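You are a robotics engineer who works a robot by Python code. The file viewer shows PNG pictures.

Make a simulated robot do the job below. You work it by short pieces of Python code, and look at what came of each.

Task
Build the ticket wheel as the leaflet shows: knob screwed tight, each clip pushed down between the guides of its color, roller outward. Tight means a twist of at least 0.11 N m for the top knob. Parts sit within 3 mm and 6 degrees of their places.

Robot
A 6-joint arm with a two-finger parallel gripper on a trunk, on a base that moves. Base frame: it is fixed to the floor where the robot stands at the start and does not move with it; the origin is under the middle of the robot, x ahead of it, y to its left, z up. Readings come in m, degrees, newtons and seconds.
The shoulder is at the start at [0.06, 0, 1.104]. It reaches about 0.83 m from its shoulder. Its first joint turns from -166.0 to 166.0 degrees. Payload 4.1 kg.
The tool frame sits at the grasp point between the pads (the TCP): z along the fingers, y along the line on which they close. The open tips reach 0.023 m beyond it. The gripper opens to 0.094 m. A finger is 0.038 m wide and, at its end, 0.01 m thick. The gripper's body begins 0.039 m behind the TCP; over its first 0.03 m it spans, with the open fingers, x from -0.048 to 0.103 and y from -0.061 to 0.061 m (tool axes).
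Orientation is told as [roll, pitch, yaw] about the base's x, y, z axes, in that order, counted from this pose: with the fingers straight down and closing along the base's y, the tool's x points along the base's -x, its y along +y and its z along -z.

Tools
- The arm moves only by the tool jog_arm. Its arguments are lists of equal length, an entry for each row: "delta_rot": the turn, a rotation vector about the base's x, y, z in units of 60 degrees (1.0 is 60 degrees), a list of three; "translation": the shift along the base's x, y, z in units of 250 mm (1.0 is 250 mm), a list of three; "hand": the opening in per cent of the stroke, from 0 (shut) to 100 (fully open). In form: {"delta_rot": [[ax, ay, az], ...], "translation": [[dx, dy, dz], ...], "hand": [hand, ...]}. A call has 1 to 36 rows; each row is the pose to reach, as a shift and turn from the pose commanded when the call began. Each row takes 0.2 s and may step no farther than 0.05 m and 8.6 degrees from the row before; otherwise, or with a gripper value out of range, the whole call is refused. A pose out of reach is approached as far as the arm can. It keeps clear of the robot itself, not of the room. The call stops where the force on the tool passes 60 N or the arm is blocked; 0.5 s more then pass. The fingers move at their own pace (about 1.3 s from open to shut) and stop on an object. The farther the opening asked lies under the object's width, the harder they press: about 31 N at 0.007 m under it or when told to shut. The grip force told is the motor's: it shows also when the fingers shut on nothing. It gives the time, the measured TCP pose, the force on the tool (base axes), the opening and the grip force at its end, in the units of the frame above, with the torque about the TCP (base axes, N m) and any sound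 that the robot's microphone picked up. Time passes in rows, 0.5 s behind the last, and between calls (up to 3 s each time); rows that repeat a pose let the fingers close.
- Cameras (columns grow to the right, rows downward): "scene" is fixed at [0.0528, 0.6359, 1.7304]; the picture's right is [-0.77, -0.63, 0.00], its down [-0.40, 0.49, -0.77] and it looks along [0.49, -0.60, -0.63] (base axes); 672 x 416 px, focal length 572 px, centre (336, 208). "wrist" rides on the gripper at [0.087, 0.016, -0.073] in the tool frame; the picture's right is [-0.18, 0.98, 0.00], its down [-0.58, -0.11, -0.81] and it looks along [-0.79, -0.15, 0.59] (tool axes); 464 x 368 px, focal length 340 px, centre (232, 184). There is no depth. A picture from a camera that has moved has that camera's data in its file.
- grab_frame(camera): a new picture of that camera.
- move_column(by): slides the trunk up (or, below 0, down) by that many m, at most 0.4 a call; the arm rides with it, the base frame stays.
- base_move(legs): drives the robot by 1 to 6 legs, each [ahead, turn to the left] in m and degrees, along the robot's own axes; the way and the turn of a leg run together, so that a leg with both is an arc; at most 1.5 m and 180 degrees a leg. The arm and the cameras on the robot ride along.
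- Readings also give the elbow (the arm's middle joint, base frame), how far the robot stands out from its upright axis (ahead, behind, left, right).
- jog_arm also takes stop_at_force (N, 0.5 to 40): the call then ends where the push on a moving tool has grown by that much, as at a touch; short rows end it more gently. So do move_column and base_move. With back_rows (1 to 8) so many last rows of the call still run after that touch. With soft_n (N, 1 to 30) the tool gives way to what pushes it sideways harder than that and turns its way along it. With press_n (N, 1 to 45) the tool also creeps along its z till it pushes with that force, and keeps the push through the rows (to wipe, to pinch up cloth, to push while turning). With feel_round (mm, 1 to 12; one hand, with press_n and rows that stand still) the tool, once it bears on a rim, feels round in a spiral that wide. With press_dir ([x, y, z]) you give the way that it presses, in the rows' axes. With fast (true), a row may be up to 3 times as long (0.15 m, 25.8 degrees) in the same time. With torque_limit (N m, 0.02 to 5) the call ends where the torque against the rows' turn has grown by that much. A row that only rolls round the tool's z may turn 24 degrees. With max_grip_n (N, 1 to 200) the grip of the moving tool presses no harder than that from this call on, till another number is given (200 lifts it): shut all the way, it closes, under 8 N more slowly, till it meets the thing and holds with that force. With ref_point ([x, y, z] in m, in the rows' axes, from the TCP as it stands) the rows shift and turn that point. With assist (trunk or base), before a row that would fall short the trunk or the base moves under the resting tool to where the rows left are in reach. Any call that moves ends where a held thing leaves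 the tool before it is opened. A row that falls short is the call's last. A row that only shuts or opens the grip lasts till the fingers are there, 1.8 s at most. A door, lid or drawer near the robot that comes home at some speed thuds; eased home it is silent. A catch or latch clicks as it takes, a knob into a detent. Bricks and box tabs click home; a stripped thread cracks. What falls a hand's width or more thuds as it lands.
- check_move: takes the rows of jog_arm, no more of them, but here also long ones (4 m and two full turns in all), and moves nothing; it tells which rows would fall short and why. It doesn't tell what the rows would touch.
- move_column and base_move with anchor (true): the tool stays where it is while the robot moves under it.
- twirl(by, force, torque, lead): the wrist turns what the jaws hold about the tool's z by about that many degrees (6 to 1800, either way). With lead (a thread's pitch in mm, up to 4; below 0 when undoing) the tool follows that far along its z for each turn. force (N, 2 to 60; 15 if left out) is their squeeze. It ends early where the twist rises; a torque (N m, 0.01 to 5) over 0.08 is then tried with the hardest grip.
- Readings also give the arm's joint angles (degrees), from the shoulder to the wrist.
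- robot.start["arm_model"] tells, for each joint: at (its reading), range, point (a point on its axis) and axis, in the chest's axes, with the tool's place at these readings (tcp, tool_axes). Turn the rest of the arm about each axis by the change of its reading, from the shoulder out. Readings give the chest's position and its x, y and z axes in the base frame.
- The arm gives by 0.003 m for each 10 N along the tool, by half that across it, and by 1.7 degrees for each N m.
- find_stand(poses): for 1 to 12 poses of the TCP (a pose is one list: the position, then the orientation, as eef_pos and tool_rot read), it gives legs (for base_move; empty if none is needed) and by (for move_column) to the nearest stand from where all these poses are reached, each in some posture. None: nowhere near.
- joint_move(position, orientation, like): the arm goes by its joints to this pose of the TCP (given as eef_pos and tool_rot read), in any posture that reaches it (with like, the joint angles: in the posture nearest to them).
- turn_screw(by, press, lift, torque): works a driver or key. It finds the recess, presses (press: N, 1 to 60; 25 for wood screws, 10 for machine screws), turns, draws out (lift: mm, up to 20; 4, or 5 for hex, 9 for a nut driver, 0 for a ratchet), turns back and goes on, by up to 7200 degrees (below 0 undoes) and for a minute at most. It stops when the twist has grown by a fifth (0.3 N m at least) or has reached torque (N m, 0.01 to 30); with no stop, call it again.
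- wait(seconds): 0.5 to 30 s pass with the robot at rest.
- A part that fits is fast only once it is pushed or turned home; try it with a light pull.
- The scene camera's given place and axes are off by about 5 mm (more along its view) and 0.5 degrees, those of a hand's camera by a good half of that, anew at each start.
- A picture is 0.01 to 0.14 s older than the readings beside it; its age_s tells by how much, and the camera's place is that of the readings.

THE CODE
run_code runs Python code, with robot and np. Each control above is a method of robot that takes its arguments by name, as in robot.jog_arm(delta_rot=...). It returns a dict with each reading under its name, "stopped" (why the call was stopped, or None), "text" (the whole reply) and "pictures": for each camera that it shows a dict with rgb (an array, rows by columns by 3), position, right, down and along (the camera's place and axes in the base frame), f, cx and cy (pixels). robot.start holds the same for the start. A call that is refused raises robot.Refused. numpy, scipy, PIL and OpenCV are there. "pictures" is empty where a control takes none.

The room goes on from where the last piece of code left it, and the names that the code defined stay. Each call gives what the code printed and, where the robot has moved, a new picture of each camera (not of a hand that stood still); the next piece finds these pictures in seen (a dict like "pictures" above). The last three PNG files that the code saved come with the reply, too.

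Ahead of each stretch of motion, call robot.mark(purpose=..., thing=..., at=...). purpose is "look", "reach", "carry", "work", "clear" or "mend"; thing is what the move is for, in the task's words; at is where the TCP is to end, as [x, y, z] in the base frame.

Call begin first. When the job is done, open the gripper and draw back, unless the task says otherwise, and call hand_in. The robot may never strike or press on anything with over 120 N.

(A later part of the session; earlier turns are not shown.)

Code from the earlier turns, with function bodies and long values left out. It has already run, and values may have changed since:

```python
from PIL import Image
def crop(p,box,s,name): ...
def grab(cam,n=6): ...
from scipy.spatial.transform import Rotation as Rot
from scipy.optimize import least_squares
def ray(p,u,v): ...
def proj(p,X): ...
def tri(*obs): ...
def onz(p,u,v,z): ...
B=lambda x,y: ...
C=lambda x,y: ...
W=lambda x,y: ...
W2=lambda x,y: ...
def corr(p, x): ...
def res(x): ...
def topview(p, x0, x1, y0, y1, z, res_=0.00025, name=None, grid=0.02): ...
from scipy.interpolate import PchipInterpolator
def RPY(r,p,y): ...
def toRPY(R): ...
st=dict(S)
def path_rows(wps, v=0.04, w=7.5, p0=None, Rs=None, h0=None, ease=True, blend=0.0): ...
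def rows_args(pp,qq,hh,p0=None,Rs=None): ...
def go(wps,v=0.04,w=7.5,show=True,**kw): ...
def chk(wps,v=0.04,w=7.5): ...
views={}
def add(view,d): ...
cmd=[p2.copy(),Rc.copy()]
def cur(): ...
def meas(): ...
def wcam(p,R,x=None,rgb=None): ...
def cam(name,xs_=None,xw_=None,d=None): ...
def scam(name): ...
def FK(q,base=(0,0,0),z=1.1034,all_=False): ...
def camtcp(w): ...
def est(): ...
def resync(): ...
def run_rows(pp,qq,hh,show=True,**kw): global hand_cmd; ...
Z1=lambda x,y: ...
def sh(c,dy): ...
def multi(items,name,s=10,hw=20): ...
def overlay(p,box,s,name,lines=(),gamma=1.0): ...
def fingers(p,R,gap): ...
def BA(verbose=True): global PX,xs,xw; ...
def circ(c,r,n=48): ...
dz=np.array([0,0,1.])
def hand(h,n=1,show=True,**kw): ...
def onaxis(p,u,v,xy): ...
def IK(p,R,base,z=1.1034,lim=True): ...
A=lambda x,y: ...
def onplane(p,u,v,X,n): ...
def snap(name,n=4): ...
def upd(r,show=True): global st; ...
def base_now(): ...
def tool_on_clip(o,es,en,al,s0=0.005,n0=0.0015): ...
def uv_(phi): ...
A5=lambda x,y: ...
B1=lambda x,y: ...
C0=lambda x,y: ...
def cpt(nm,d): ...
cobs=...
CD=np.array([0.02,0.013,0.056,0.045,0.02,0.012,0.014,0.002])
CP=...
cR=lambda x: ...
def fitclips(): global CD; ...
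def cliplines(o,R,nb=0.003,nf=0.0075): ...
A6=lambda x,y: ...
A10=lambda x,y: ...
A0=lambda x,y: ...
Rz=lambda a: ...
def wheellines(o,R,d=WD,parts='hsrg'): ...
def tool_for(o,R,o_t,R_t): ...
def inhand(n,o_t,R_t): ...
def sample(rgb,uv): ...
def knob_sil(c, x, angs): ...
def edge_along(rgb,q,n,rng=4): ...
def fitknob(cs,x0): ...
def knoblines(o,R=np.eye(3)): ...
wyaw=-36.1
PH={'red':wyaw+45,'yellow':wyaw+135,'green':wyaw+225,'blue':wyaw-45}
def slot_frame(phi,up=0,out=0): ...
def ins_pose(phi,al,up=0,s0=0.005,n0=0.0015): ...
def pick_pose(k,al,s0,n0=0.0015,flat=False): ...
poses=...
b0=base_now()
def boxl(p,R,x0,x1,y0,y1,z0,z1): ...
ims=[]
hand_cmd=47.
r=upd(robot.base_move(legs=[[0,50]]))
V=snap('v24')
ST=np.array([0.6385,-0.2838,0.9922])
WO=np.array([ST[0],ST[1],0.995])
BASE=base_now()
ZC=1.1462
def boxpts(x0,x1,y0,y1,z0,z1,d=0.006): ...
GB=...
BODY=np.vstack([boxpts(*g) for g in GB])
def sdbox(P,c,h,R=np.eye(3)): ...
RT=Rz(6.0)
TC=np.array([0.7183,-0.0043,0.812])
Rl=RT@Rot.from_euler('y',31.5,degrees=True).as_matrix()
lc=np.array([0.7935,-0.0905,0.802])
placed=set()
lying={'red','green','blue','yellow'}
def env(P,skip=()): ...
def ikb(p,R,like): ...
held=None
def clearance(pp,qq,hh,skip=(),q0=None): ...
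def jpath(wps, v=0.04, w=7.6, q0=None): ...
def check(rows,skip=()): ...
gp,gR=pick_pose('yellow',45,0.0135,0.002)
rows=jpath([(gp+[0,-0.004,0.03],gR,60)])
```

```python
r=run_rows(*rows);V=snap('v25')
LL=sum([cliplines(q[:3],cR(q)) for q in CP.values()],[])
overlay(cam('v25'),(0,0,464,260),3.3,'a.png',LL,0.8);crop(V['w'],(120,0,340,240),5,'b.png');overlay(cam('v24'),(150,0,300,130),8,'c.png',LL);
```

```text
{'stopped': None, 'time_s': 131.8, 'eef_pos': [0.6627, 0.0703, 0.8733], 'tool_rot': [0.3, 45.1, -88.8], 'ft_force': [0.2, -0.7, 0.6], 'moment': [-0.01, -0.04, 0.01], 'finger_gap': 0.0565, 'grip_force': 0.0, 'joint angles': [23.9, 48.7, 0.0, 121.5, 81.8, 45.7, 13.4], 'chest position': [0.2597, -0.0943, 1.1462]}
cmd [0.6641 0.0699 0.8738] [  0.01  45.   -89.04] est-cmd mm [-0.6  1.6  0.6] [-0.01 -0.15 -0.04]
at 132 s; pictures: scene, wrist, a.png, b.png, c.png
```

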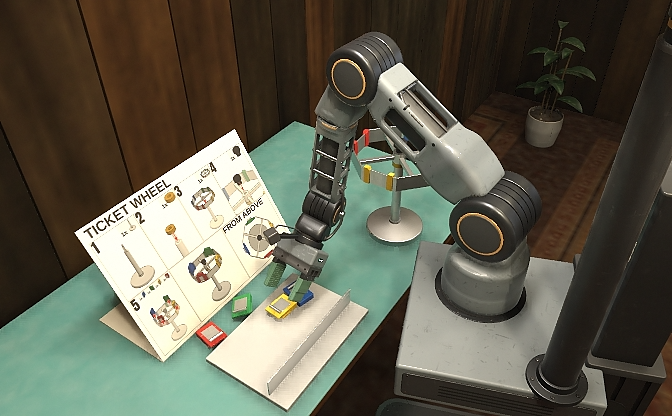

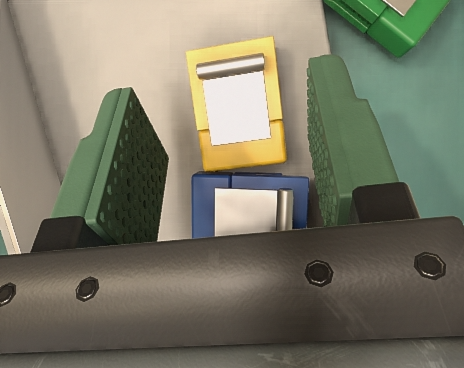

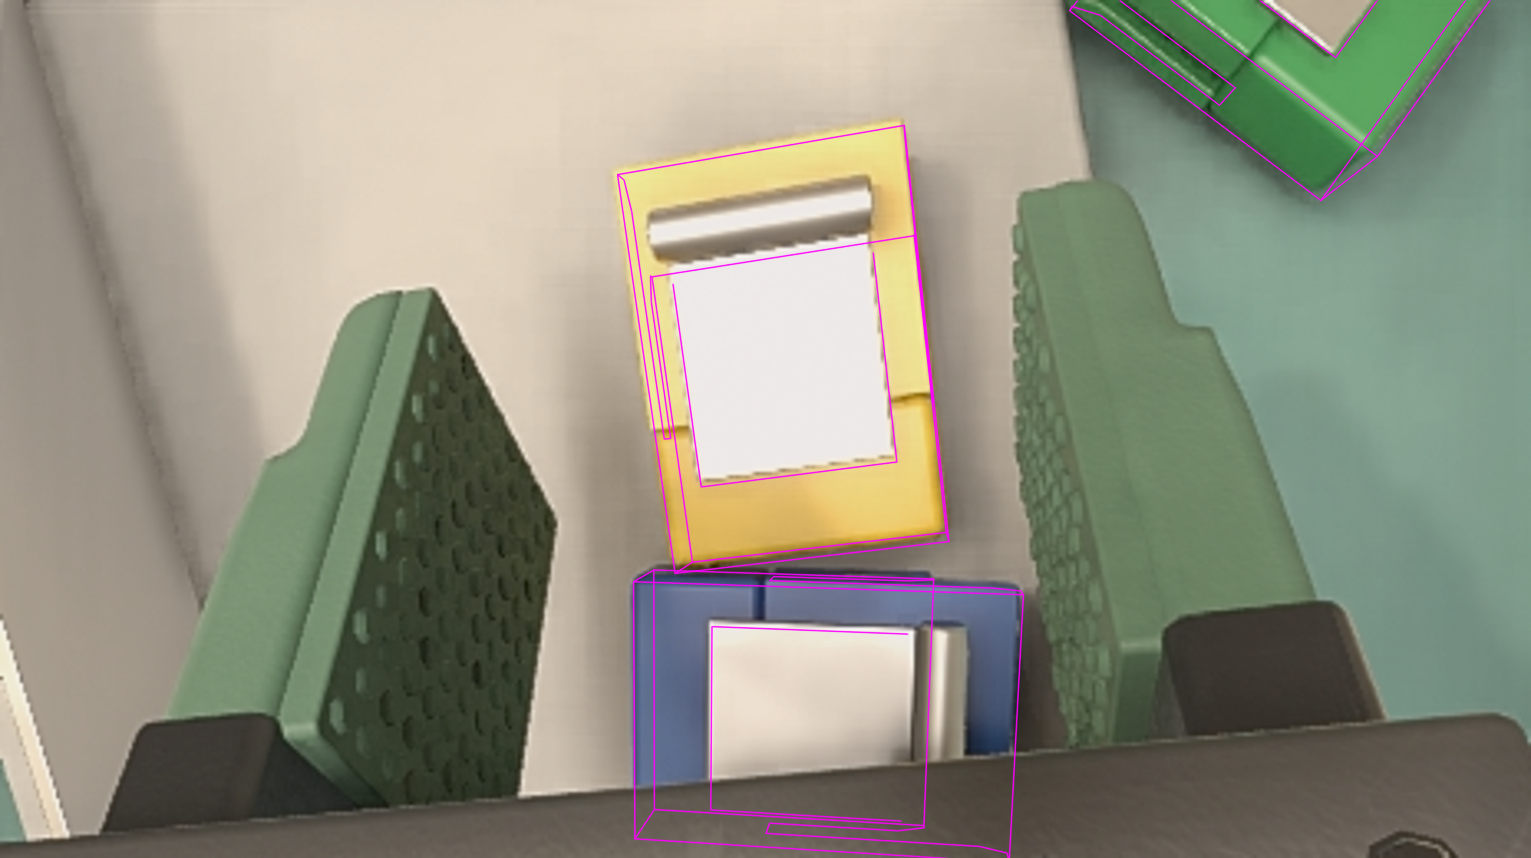

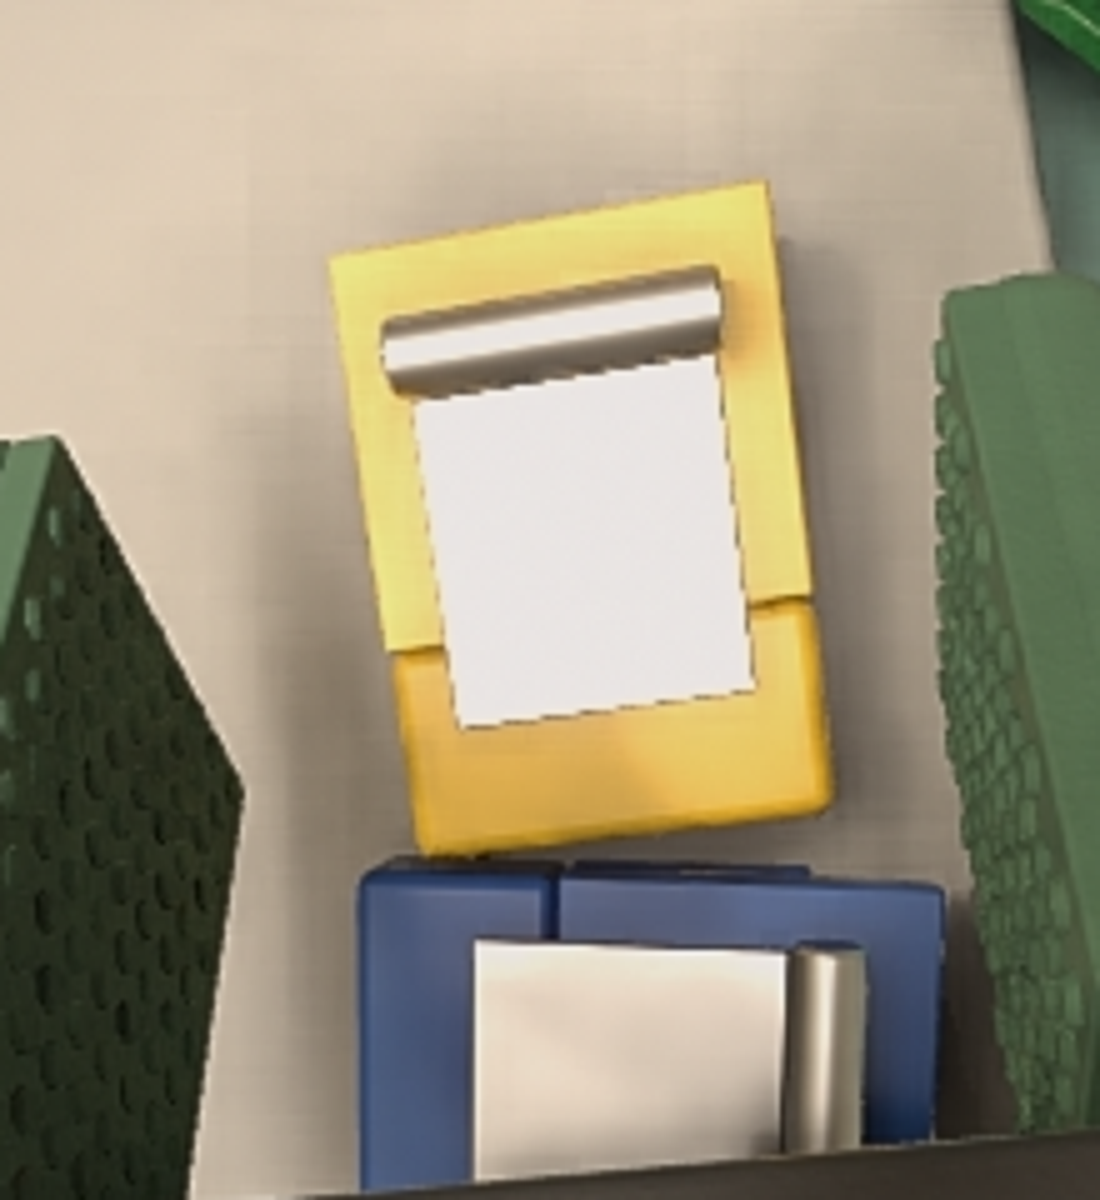

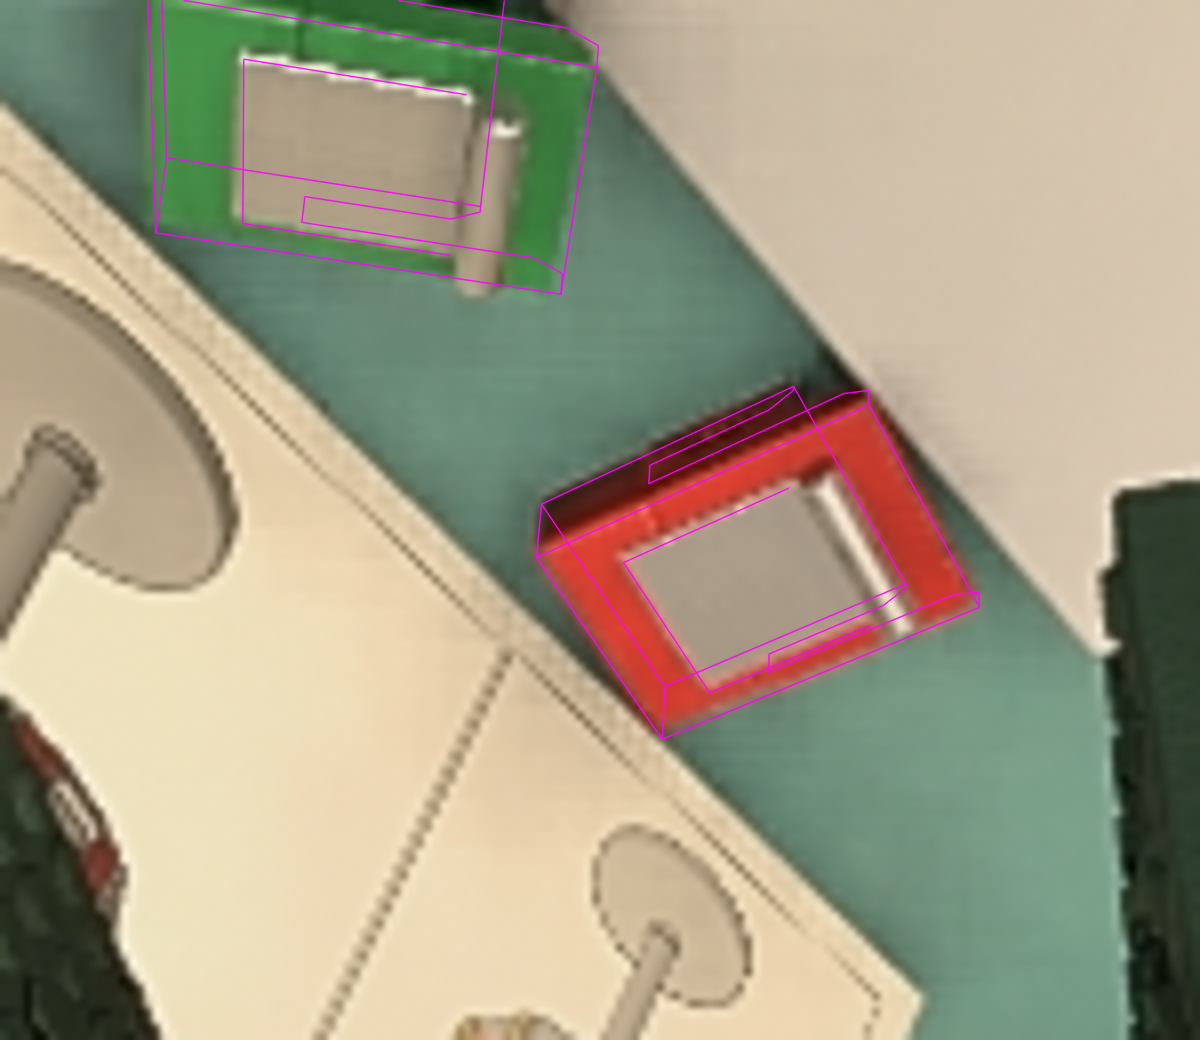

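```python
Y5=lambda x,y:(120+x/5,y/5)
o25={'F+':Y5(327,258),'F-':Y5(769,179),'P+':Y5(459,729),'P-':Y5(757,690),'H+':Y5(386,652),'H-':Y5(812,595)}
add('v25',{'yp1':o25['P+'],'yp2':o25['P-'],'bp2':Y5(474,939),'bc3':Y5(946,886)})
BA(False)
cobs['yellow']+=[('v25',k,v) for k,v in o25.items()];cobs['blue']+=[('v25','P+',Y5(474,939)),('v25','F+',Y5(946,886)),('v25','K+',Y5(811,866))]
cobs['green']+=[('v25','P+',W(1333,55)),('v25','B+',W(1320,197)),('v25','K+',W(1070,8))]
G8=lambda x,y:(150+x/8,y/8)
cobs['green']+=[('v24','P+',G8(240,52)),('v24','P-',G8(235,217)),('v24','F+',G8(598,65)),('v24','F-',G8(558,290))]
cobs['red']+=[('v24','P+',G8(617,557)),('v24','P-',G8(704,687)),('v24','F+',G8(869,402)),('v24','F-',G8(979,604)),('v24','T+',G8(534,552)),('v24','T-',G8(661,736))]
fitclips()
def fit_inhand(n,o_,x0):
    c=wcam(np.zeros(3),np.eye(3))
    def pose(x): return x0[0]+x[:3],Rot.from_rotvec(x[3:]).as_matrix()@x0[1]
    def res(x):
        o,R=pose(x);return np.r_[np.concatenate([(proj(c,o+R@cpt(k,CD))-uv)/0.25 for k,uv in o_.items()]),x[:3]/0.005,x[3:]/0.05]
    s=least_squares(res,np.zeros(6),x_scale=0.003);print('inhand',(s.x[:3]*1000).round(1),np.degrees(s.x[3:]).round(1),s.cost,np.sqrt(np.diag(np.linalg.inv(s.jac.T@s.jac))));return pose(s.x)
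def vpose(n): v=views[n];d=v.get('d',np.zeros(6));return v['p']+d[:3],Rot.from_rotvec(d[3:]).as_matrix()@v['R']
def totool(n,o,R): p,Rt=vpose(n);return Rt.T@(o-p),Rt.T@R
fit_inhand('v25',o25,totool('v25',CP['yellow'][:3],cR(CP['yellow'])))
cmd[0]=vpose('v25')[0]
gp,gR=pick_pose('yellow',45,0.0135,0.002)
r=go([(gp+[0,0,0.012],gR,56),(gp,gR,56)],v=0.012,stop_at_force=5)
V=snap('v26');overlay(cam('v26'),(120,0,340,240),5,'a.png',cliplines(CP['yellow'][:3],cR(CP['yellow'])))
```

```text
[-0.0011 -0.0071  0.0036  0.0053 -0.0092  0.0025  0.0013 -0.002   0.004  -0.0078 -0.0006  0.0009] 39.00192203991982 
sd [0.0032 0.0037 0.0028 0.0028 0.0024 0.0022 0.0003 0.0003 0.0004 0.002  0.0017 0.0016]
[array([ 0.1, -0.7]), array([-0.4,  0.1]), array([-0.1,  0.5]), array([ 0.1, -0.6]), array([-0.6, -0.3]), array([0.4, 1.7])]
v0 [ 0.0002 -0.0002 -0.     -0.0004 -0.0015 -0.001 ]
v1 [ 0.0002  0.0002 -0.0001  0.0007 -0.0003 -0.0002]
v2 [-0.0004  0.0004 -0.0001 -0.      0.0005 -0.0001]
v3 [-0.0002  0.0006 -0.0003  0.0001  0.0002  0.0003]
v5 [-0.0001  0.0002 -0.0002  0.001   0.0016 -0.0009]
v6 [-0.0002  0.0003 -0.      0.0009  0.0008  0.0019]
v10 [ 0.     -0.0002 -0.0003 -0.001   0.0004 -0.0002]
v11 [ 0.0002  0.      0.0004 -0.0005 -0.0012  0.0002]
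v16 [ 0.0001 -0.0002  0.0003 -0.0002 -0.0002 -0.    ]
v17 [-0.0001 -0.0006  0.0001 -0.0007 -0.0001  0.0001]
v25 [ 0.0001 -0.0005  0.0001 -0.0002 -0.0001 -0.0002]
[0.0198 0.013  0.0558 0.0436 0.0197 0.0119 0.0139 0.0015] 92.62660595895056 230
blue [0.6356 0.043  0.8123] [ 0.   0.  -7.2]
yellow [0.6642 0.0635 0.8123] [ 0.  -0.  91.1]
green [0.7521 0.1181 0.8062] [ 17.1  -0.2 136.9]
red [0.7559 0.2253 0.8001] [  0.3  -2.1 175. ]
inhand [ 0.4 -0.1 -0.5] [ 0.4 -0.6  0.4] 8.67274175636735 [0.0004 0.0002 0.0006 0.0092 0.0132 0.0087]
{'stopped': None, 'time_s': 133.4, 'eef_pos': [0.6624, 0.0745, 0.8447], 'tool_rot': [0.3, 45.1, -88.9], 'ft_force': [0.0, -0.6, -0.3], 'moment': [-0.01, -0.01, -0.01], 'finger_gap': 0.053, 'grip_force': 0.1, 'joint angles': [23.2, 54.3, 0.0, 118.8, 85.1, 45.3, 9.6], 'chest position': [0.2598, -0.0943, 1.1462]}
cmd [0.664  0.0742 0.844 ] [ -0.    45.   -88.88] est-cmd mm [-1.1  1.5  1. ] [ 0.01 -0.13 -0.23]
at 133 s; pictures: scene, wrist, a.png
```

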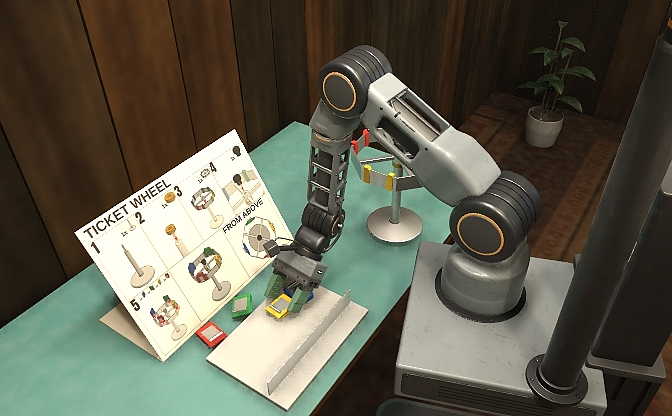

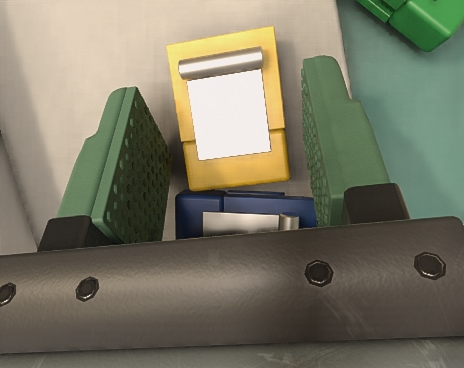

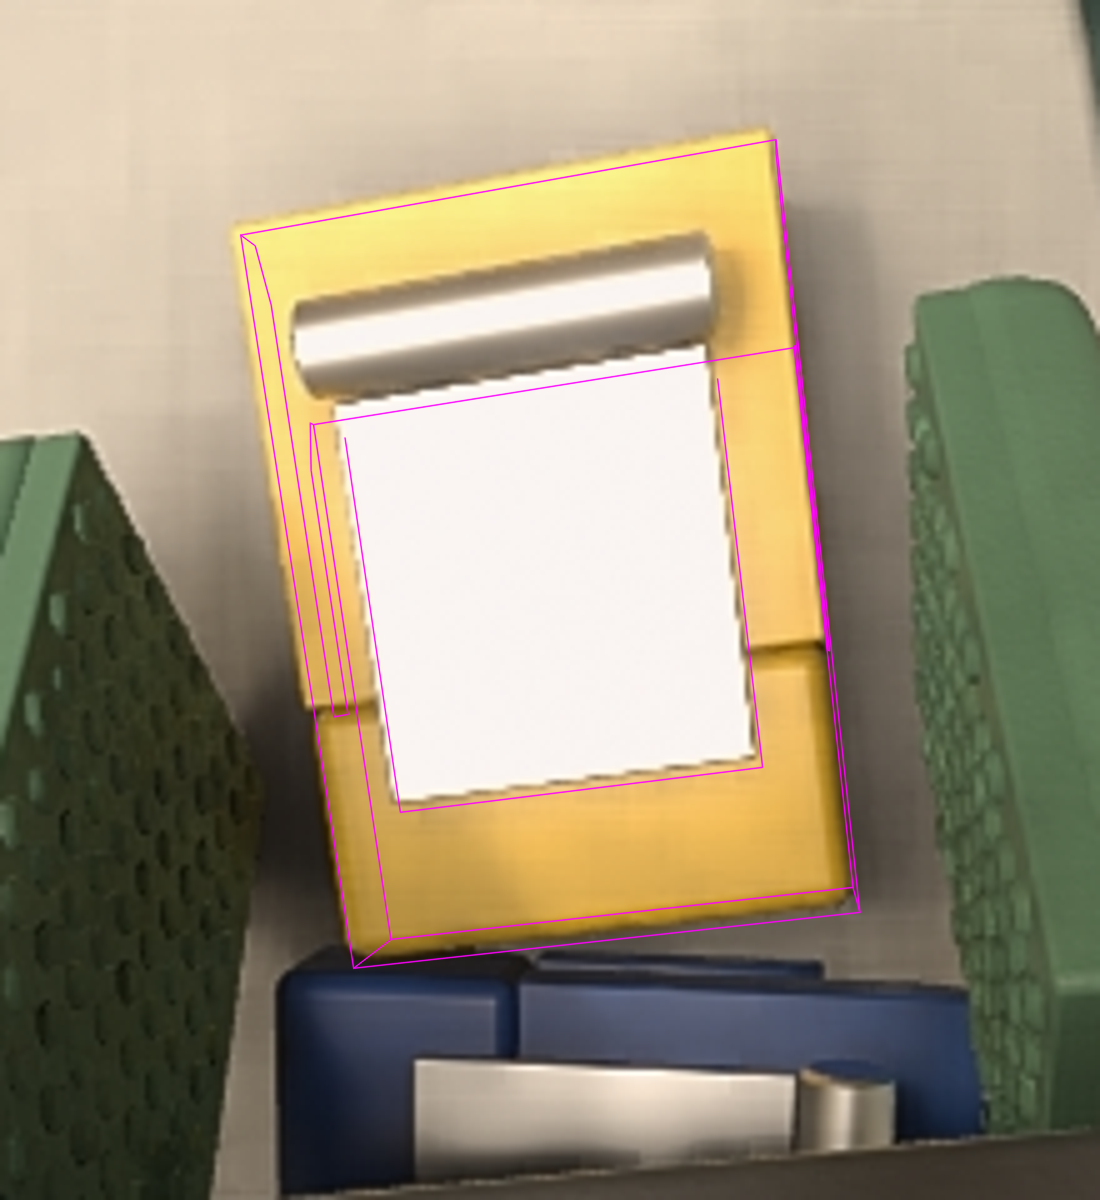

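```python
r=hand(30);V=snap('v27')
held=totool('v27',CP['yellow'][:3]+[0,0.0007,0],cR(CP['yellow']));held[0][1]=0;lying.discard('yellow')
def c_t(n): return wcam(np.zeros(3),np.eye(3),rgb=views[n]['w']['rgb'])
overlay(c_t('v27'),(120,0,340,240),5,'a.png',cliplines(*held))
def at_slot(k,up=0,out=0): return tool_for(*slot_frame(PH[k],up,out),*held)
p,R=cur()
rows=jpath([(p+[0,0.012,0.05],R,None),(*at_slot('yellow',0.065,0.04),None),(*at_slot('yellow',0.049),None)]);check(rows)
```

```text
{'stopped': None, 'time_s': 134.1, 'eef_pos': [0.6624, 0.0745, 0.8446], 'tool_rot': [0.2, 45.1, -88.9], 'ft_force': [-0.5, 0.2, -0.2], 'mean force': [-0.09, -0.2, 0.31], 'moment': [0.01, 0.0, -0.01], 'finger_gap': 0.0392, 'grip_force': 31.0, 'joint angles': [23.2, 54.3, 0.0, 118.8, 85.2, 45.3, 9.6], 'chest position': [0.2598, -0.0944, 1.1462]}
cmd [0.664  0.0742 0.844 ] [ -0.    45.   -88.88] est-cmd mm [-1.1  1.5  0.9] [ 0.01 -0.1  -0.21]
18 rows; clear mm {'table': (31, 0), 'tray': (19, 0), 'rail': (60, 0), 'wheel': (7, 17), 'lblue': (8, 0), 'lgreen': (27, 0)}
 q min [ 11.   1.   0. 119. -60.  45.  10.] max [ 23.  54.   0. 139.  85.  61. 132.] step [ 4.  7.  0.  3. 12.  3. 13.] end [ 19.   3.   0. 139. -60.  55. 132.]
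every row is in reach
at 134 s; pictures: scene, wrist, a.png
```

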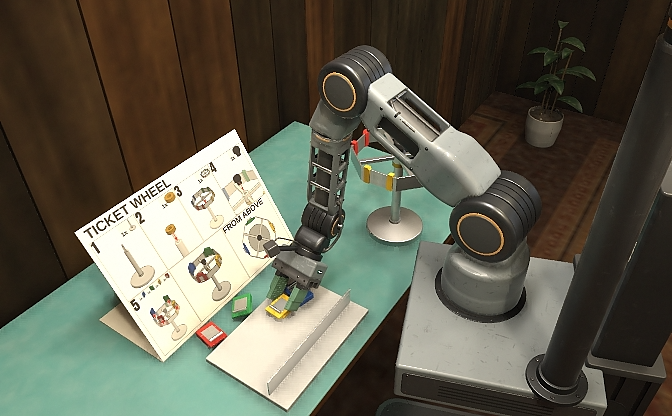

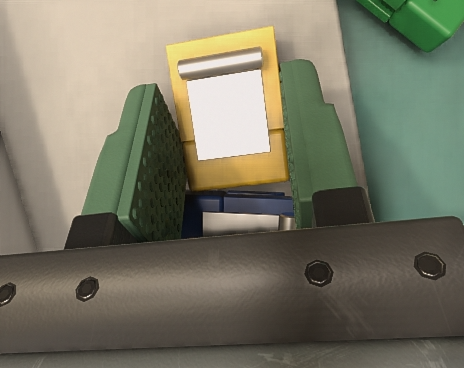

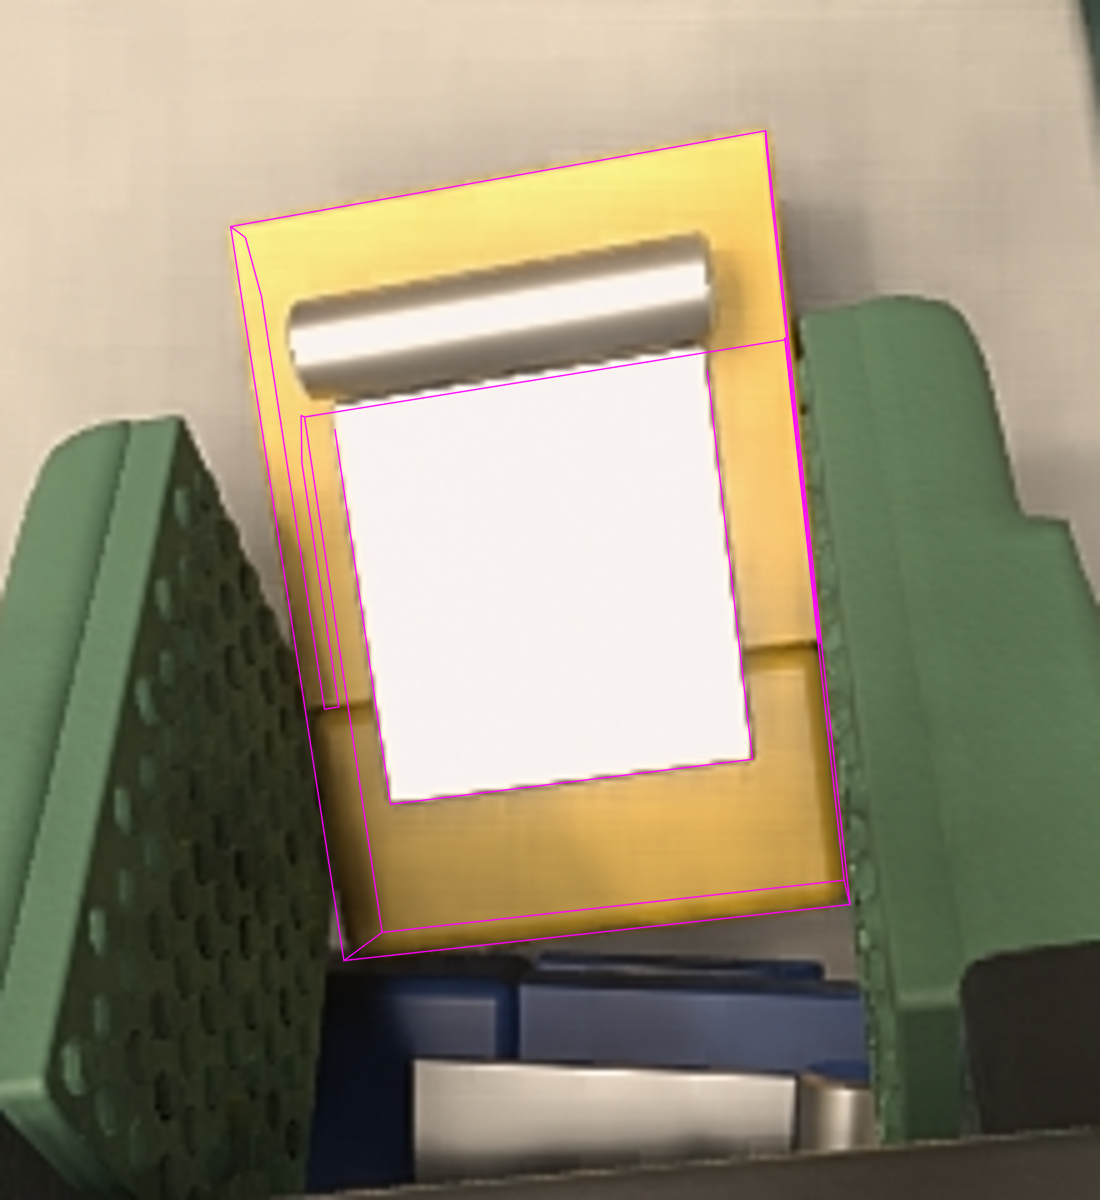

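```python
robot.mark(purpose='carry',thing='yellow clip',at=at_slot('yellow')[0].round(3).tolist())
rows=jpath([(p+[0,0.012,0.05],R,None),(*at_slot('yellow',0.062,0.04),None),(*at_slot('yellow',0.046),None)])
r=run_rows(*rows);V=snap('v28')
def showins(n):
    overlay(cam(n),(0,0,464,260),3.3,'a.png',wheellines(WO,Rz(wyaw))+cliplines(*inhand(n,*held))+knoblines(np.r_[ST[:2],1.0525]),0.8)
    crop(views[n]['w'],(100,0,340,120),6,'b.png')
    overlay(scam(n),(335,95,465,210),9,'c.png',cliplines(*inhand(n,*held))[:2],0.8)
showins('v28')
```

```text
{'stopped': None, 'time_s': 138.2, 'eef_pos': [0.6193, -0.1567, 1.0847], 'tool_rot': [0.0, -44.9, -80.8], 'ft_force': [-0.2, -0.7, -0.5], 'moment': [0.0, -0.02, -0.02], 'finger_gap': 0.0392, 'grip_force': 31.5, 'joint angles': [19.2, 3.4, 0.0, 139.6, -60.4, 54.4, 132.3], 'chest position': [0.2598, -0.0943, 1.1462]}
cmd [ 0.6188 -0.1583  1.084 ] [  0.2  -45.   -81.17] est-cmd mm [ 0.7  0.1 -0. ] [-0.05  0.08  0.13]
at 138 s; pictures: scene, wrist, a.png, b.png, c.png
```

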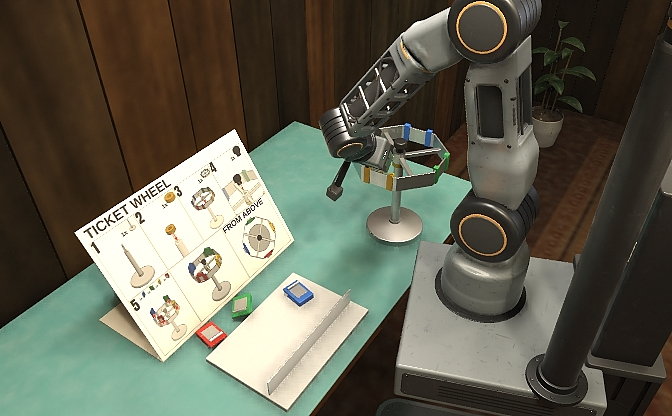

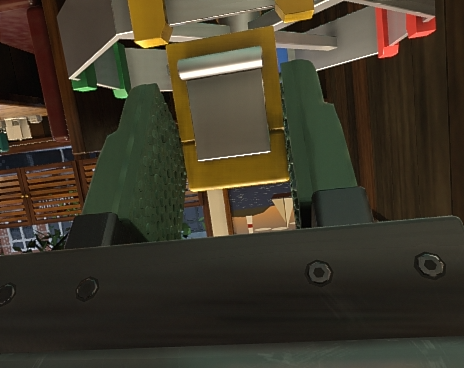

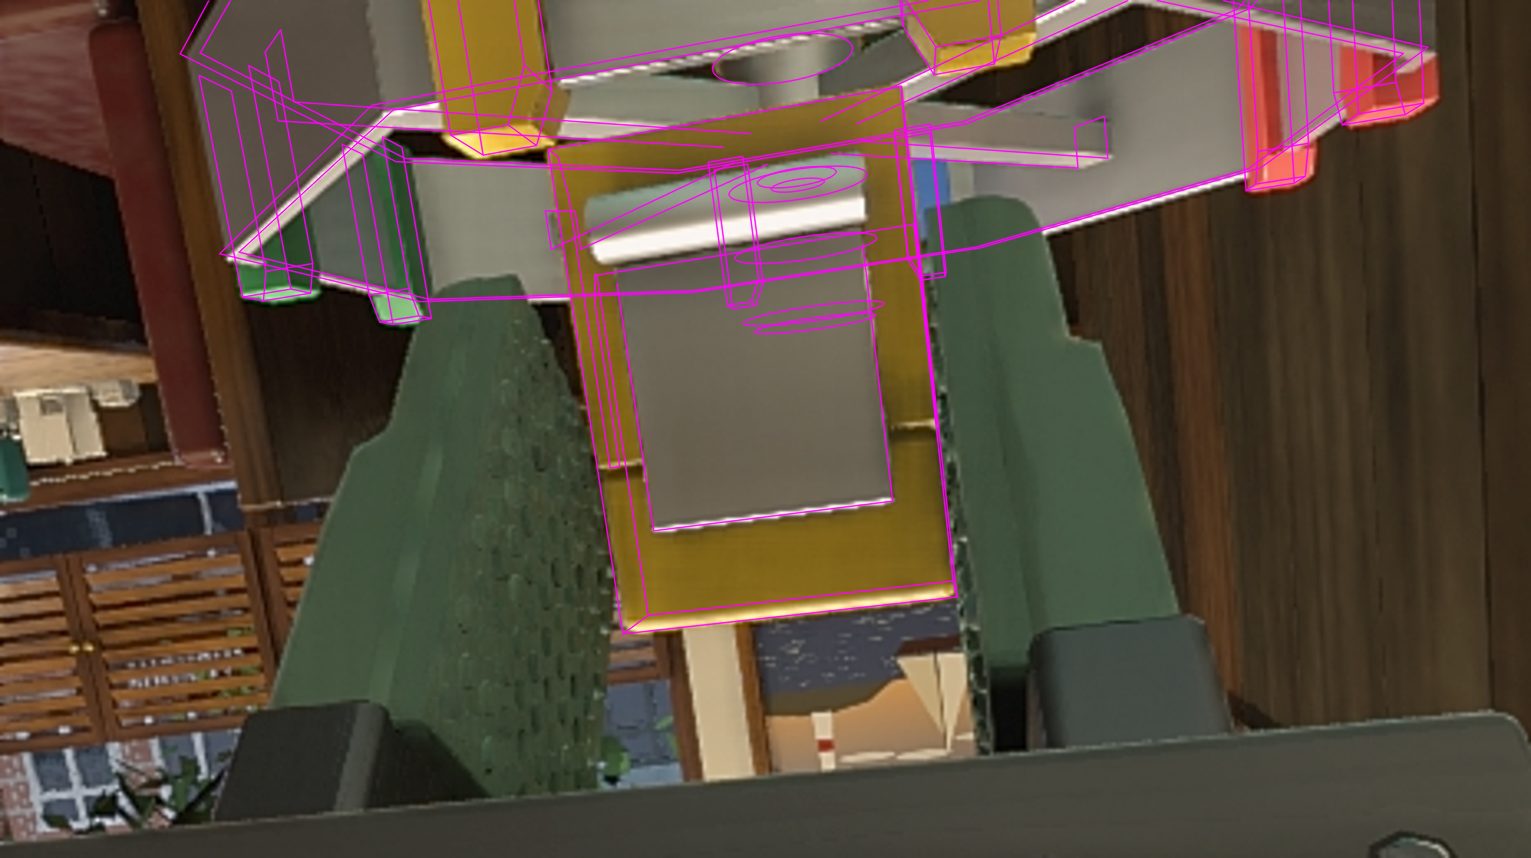

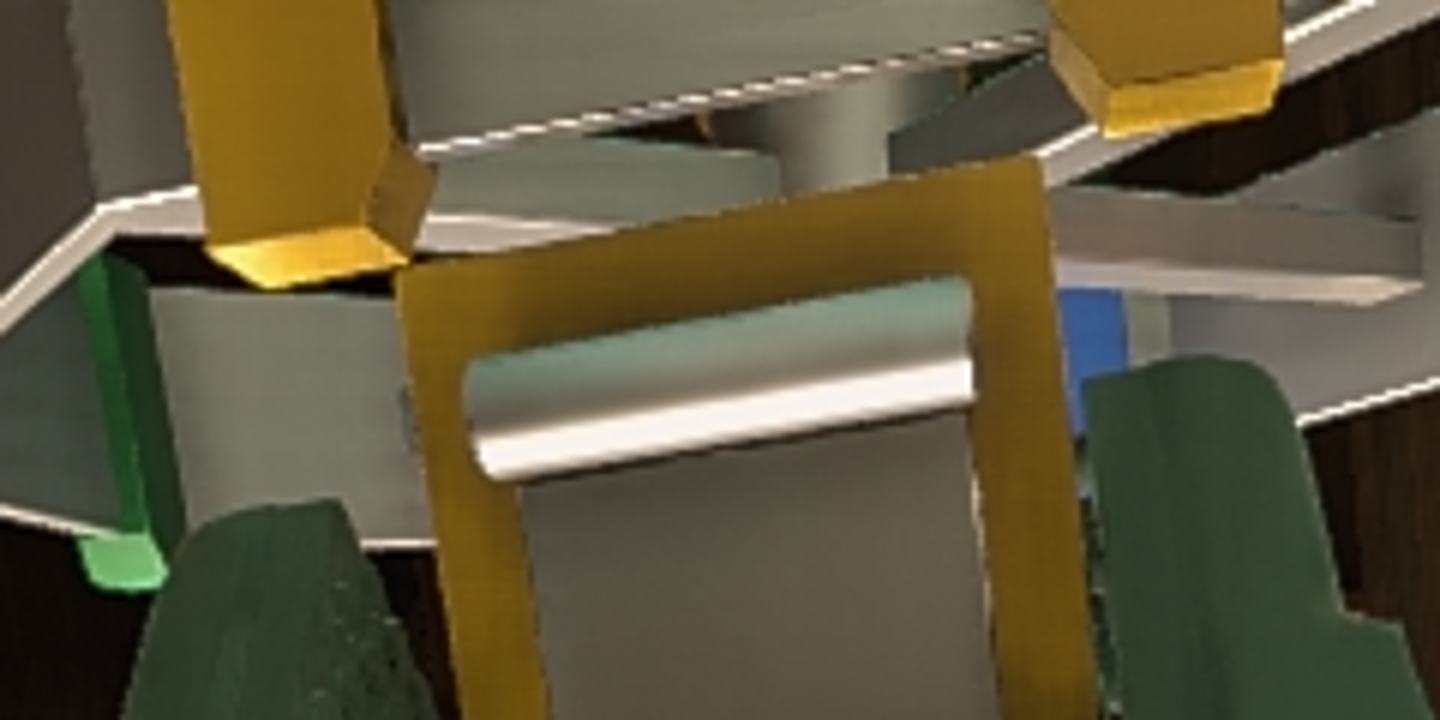

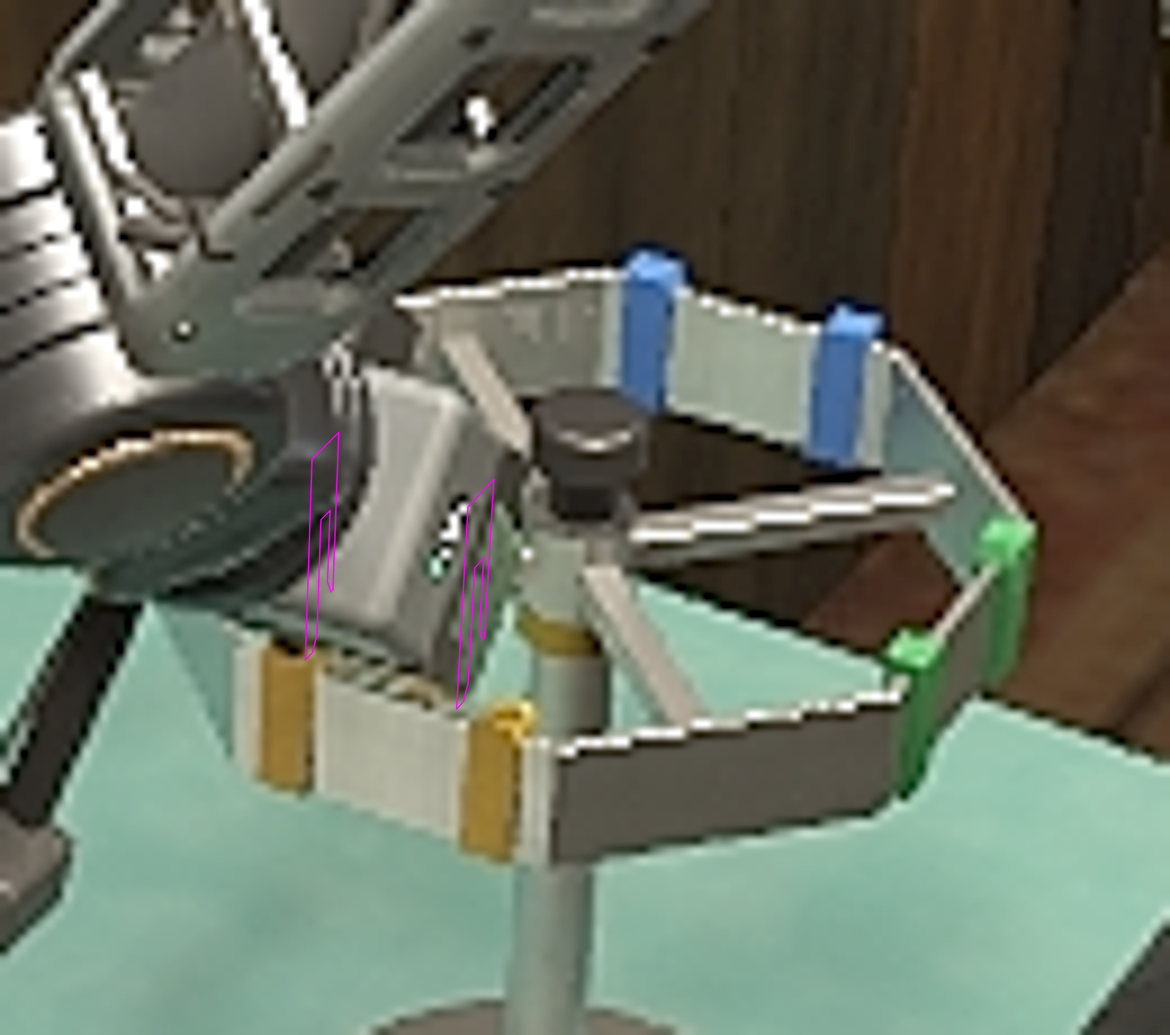

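```python
B6=lambda x,y:(100+x/6,y/6)
GD=np.array([0.0215,0.0245,0.0335,0.005,0.034])
def gpt(nm,d):
    g0,gc,g1,gt,hc=d;sg=1 if nm[1]=='L' else -1
    if nm[0]=='c': return 0.1015/np.cos(np.pi/8)*uv_(sg*22.5)+0.034*dz
    if nm[0]=='d': return 0.1015/np.cos(np.pi/8)*uv_(sg*67.5)+0.034*dz
    e=1 if nm[0].isupper() else -1;t,z={'o':(g1,0.04),'i':(gc,0.04),'s':(g0,hc)}[nm[0].lower()]
    return np.array([0.1+e*gt,sg*t,z])
def fitslot(n,k,o_,free=False):
    global GD
    c=cam(n)
    def res(x):
        d=x[4:] if free else GD;Q=Rz(PH[k]+np.degrees(x[3]));o=WO+0.1*uv_(PH[k])+Rz(PH[k])@x[:3]
        return np.r_[np.concatenate([(proj(c,o+Q@(gpt(nm,d)-[0.1,0,0]))-uv)/0.35 for nm,uv in o_.items()]),x[:3]/0.0015,x[3]/0.02]
    s=least_squares(res,np.r_[np.zeros(4),GD] if free else np.zeros(4),x_scale=0.002,loss='soft_l1')
    if free: GD=s.x[4:]
    print('slot offset r,t,z mm',(s.x[:3]*1000).round(2),'yaw',np.degrees(s.x[3]).round(2),GD,s.cost,np.sqrt(np.diag(np.linalg.inv(s.jac.T@s.jac)))[:4])
    o,R=inhand(n,*held);so,sR=slot_frame(PH[k]+np.degrees(s.x[3]));ctr=WO+0.1*uv_(PH[k])+0.034*dz+Rz(PH[k])@s.x[:3]
    e=Rz(PH[k]).T@(o+R@[0.044,0,0.00525]-ctr)
    print('slot mouth rel. rim top r,t,z mm',(e*1000).round(2),'rot err',np.degrees(Rz(PH[k]).T@Rot.from_matrix(R@sR.T).as_rotvec()).round(2));return e,s.x
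e,x=fitslot('v28','yellow',{'OL':B6(205,251),'IL':B6(363,228),'SL':B6(392,143),'oL':B6(268,291),'iL':B6(410,263),'sL':B6(437,177),'OR':B6(1285,57),'IR':B6(1107,90),'SR':B6(1053,27),'oR':B6(1272,106),'iR':B6(1103,139),'cL':B6(98,203),'dL':W(223,257),'dR':W(1436,52)},True)
```

```text
slot offset r,t,z mm [-0.41 -1.39  0.3 ] yaw -0.25 [0.0207 0.0234 0.034  0.0048 0.0355] 21.399697879563877 [0.0003 0.0001 0.0001 0.0016]
slot mouth rel. rim top r,t,z mm [ 0.38  0.9  21.69] rot err [0.06 0.03 0.33]
at 138 s; pictures: none, as the robot has not moved
```

```python
def corner_in_clip():
    c=held[1].T@(np.array([-0.019,0,0.023])-held[0]);x=held[1].T@[1,0,0];s=c[0]+(0.0105-c[2])*x[0]/x[2]
    print('corner s,n',c,'alpha',np.degrees(np.arctan2(x[2],x[0])),'short by',s-0.014);return s-0.014
def slide(p,zs,h=None,R=None,**kw):
    R=cur()[1] if R is None else R
    return run_rows(np.array([p+z*dz for z in zs]),np.array([R]*len(zs)),np.full(len(zs),hand_cmd) if h is None else np.array(h,float),**kw)
short=corner_in_clip();D=e[2]+0.024-short-0.0015;print(D)
p,R=cur();p=p-Rz(PH['yellow'])@[e[0]*0.6,e[1],0]
robot.mark(purpose='work',thing='yellow clip',at=at_slot('yellow')[0].round(3).tolist())
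r=slide(p,-np.r_[0.002,0.006,0.01,0.014,0.018,0.021,0.024,0.027,0.030,0.033,D],stop_at_force=7)
V=snap('v29');showins('v29')
```

```text
corner s,n [ 0.0138 -0.      0.0026] alpha 45.00422907062536 short by 0.007751949051124975
0.03643647193773673
{'stopped': None, 'time_s': 140.8, 'eef_pos': [0.6193, -0.1582, 1.0479], 'tool_rot': [0.0, -44.9, -80.8], 'ft_force': [-0.4, 0.0, -0.4], 'moment': [-0.01, 0.01, 0.04], 'finger_gap': 0.0392, 'grip_force': 30.7, 'joint angles': [19.4, 9.9, 0.0, 140.5, -65.5, 50.9, 140.5], 'chest position': [0.2598, -0.0944, 1.1462]}
cmd [ 0.6198 -0.1584  1.0476] [  0.2  -45.   -81.17] est-cmd mm [0.1 0.2 0.2] [-0.1   0.09  0.12]
at 141 s; pictures: scene, wrist, a.png, b.png, c.png
```

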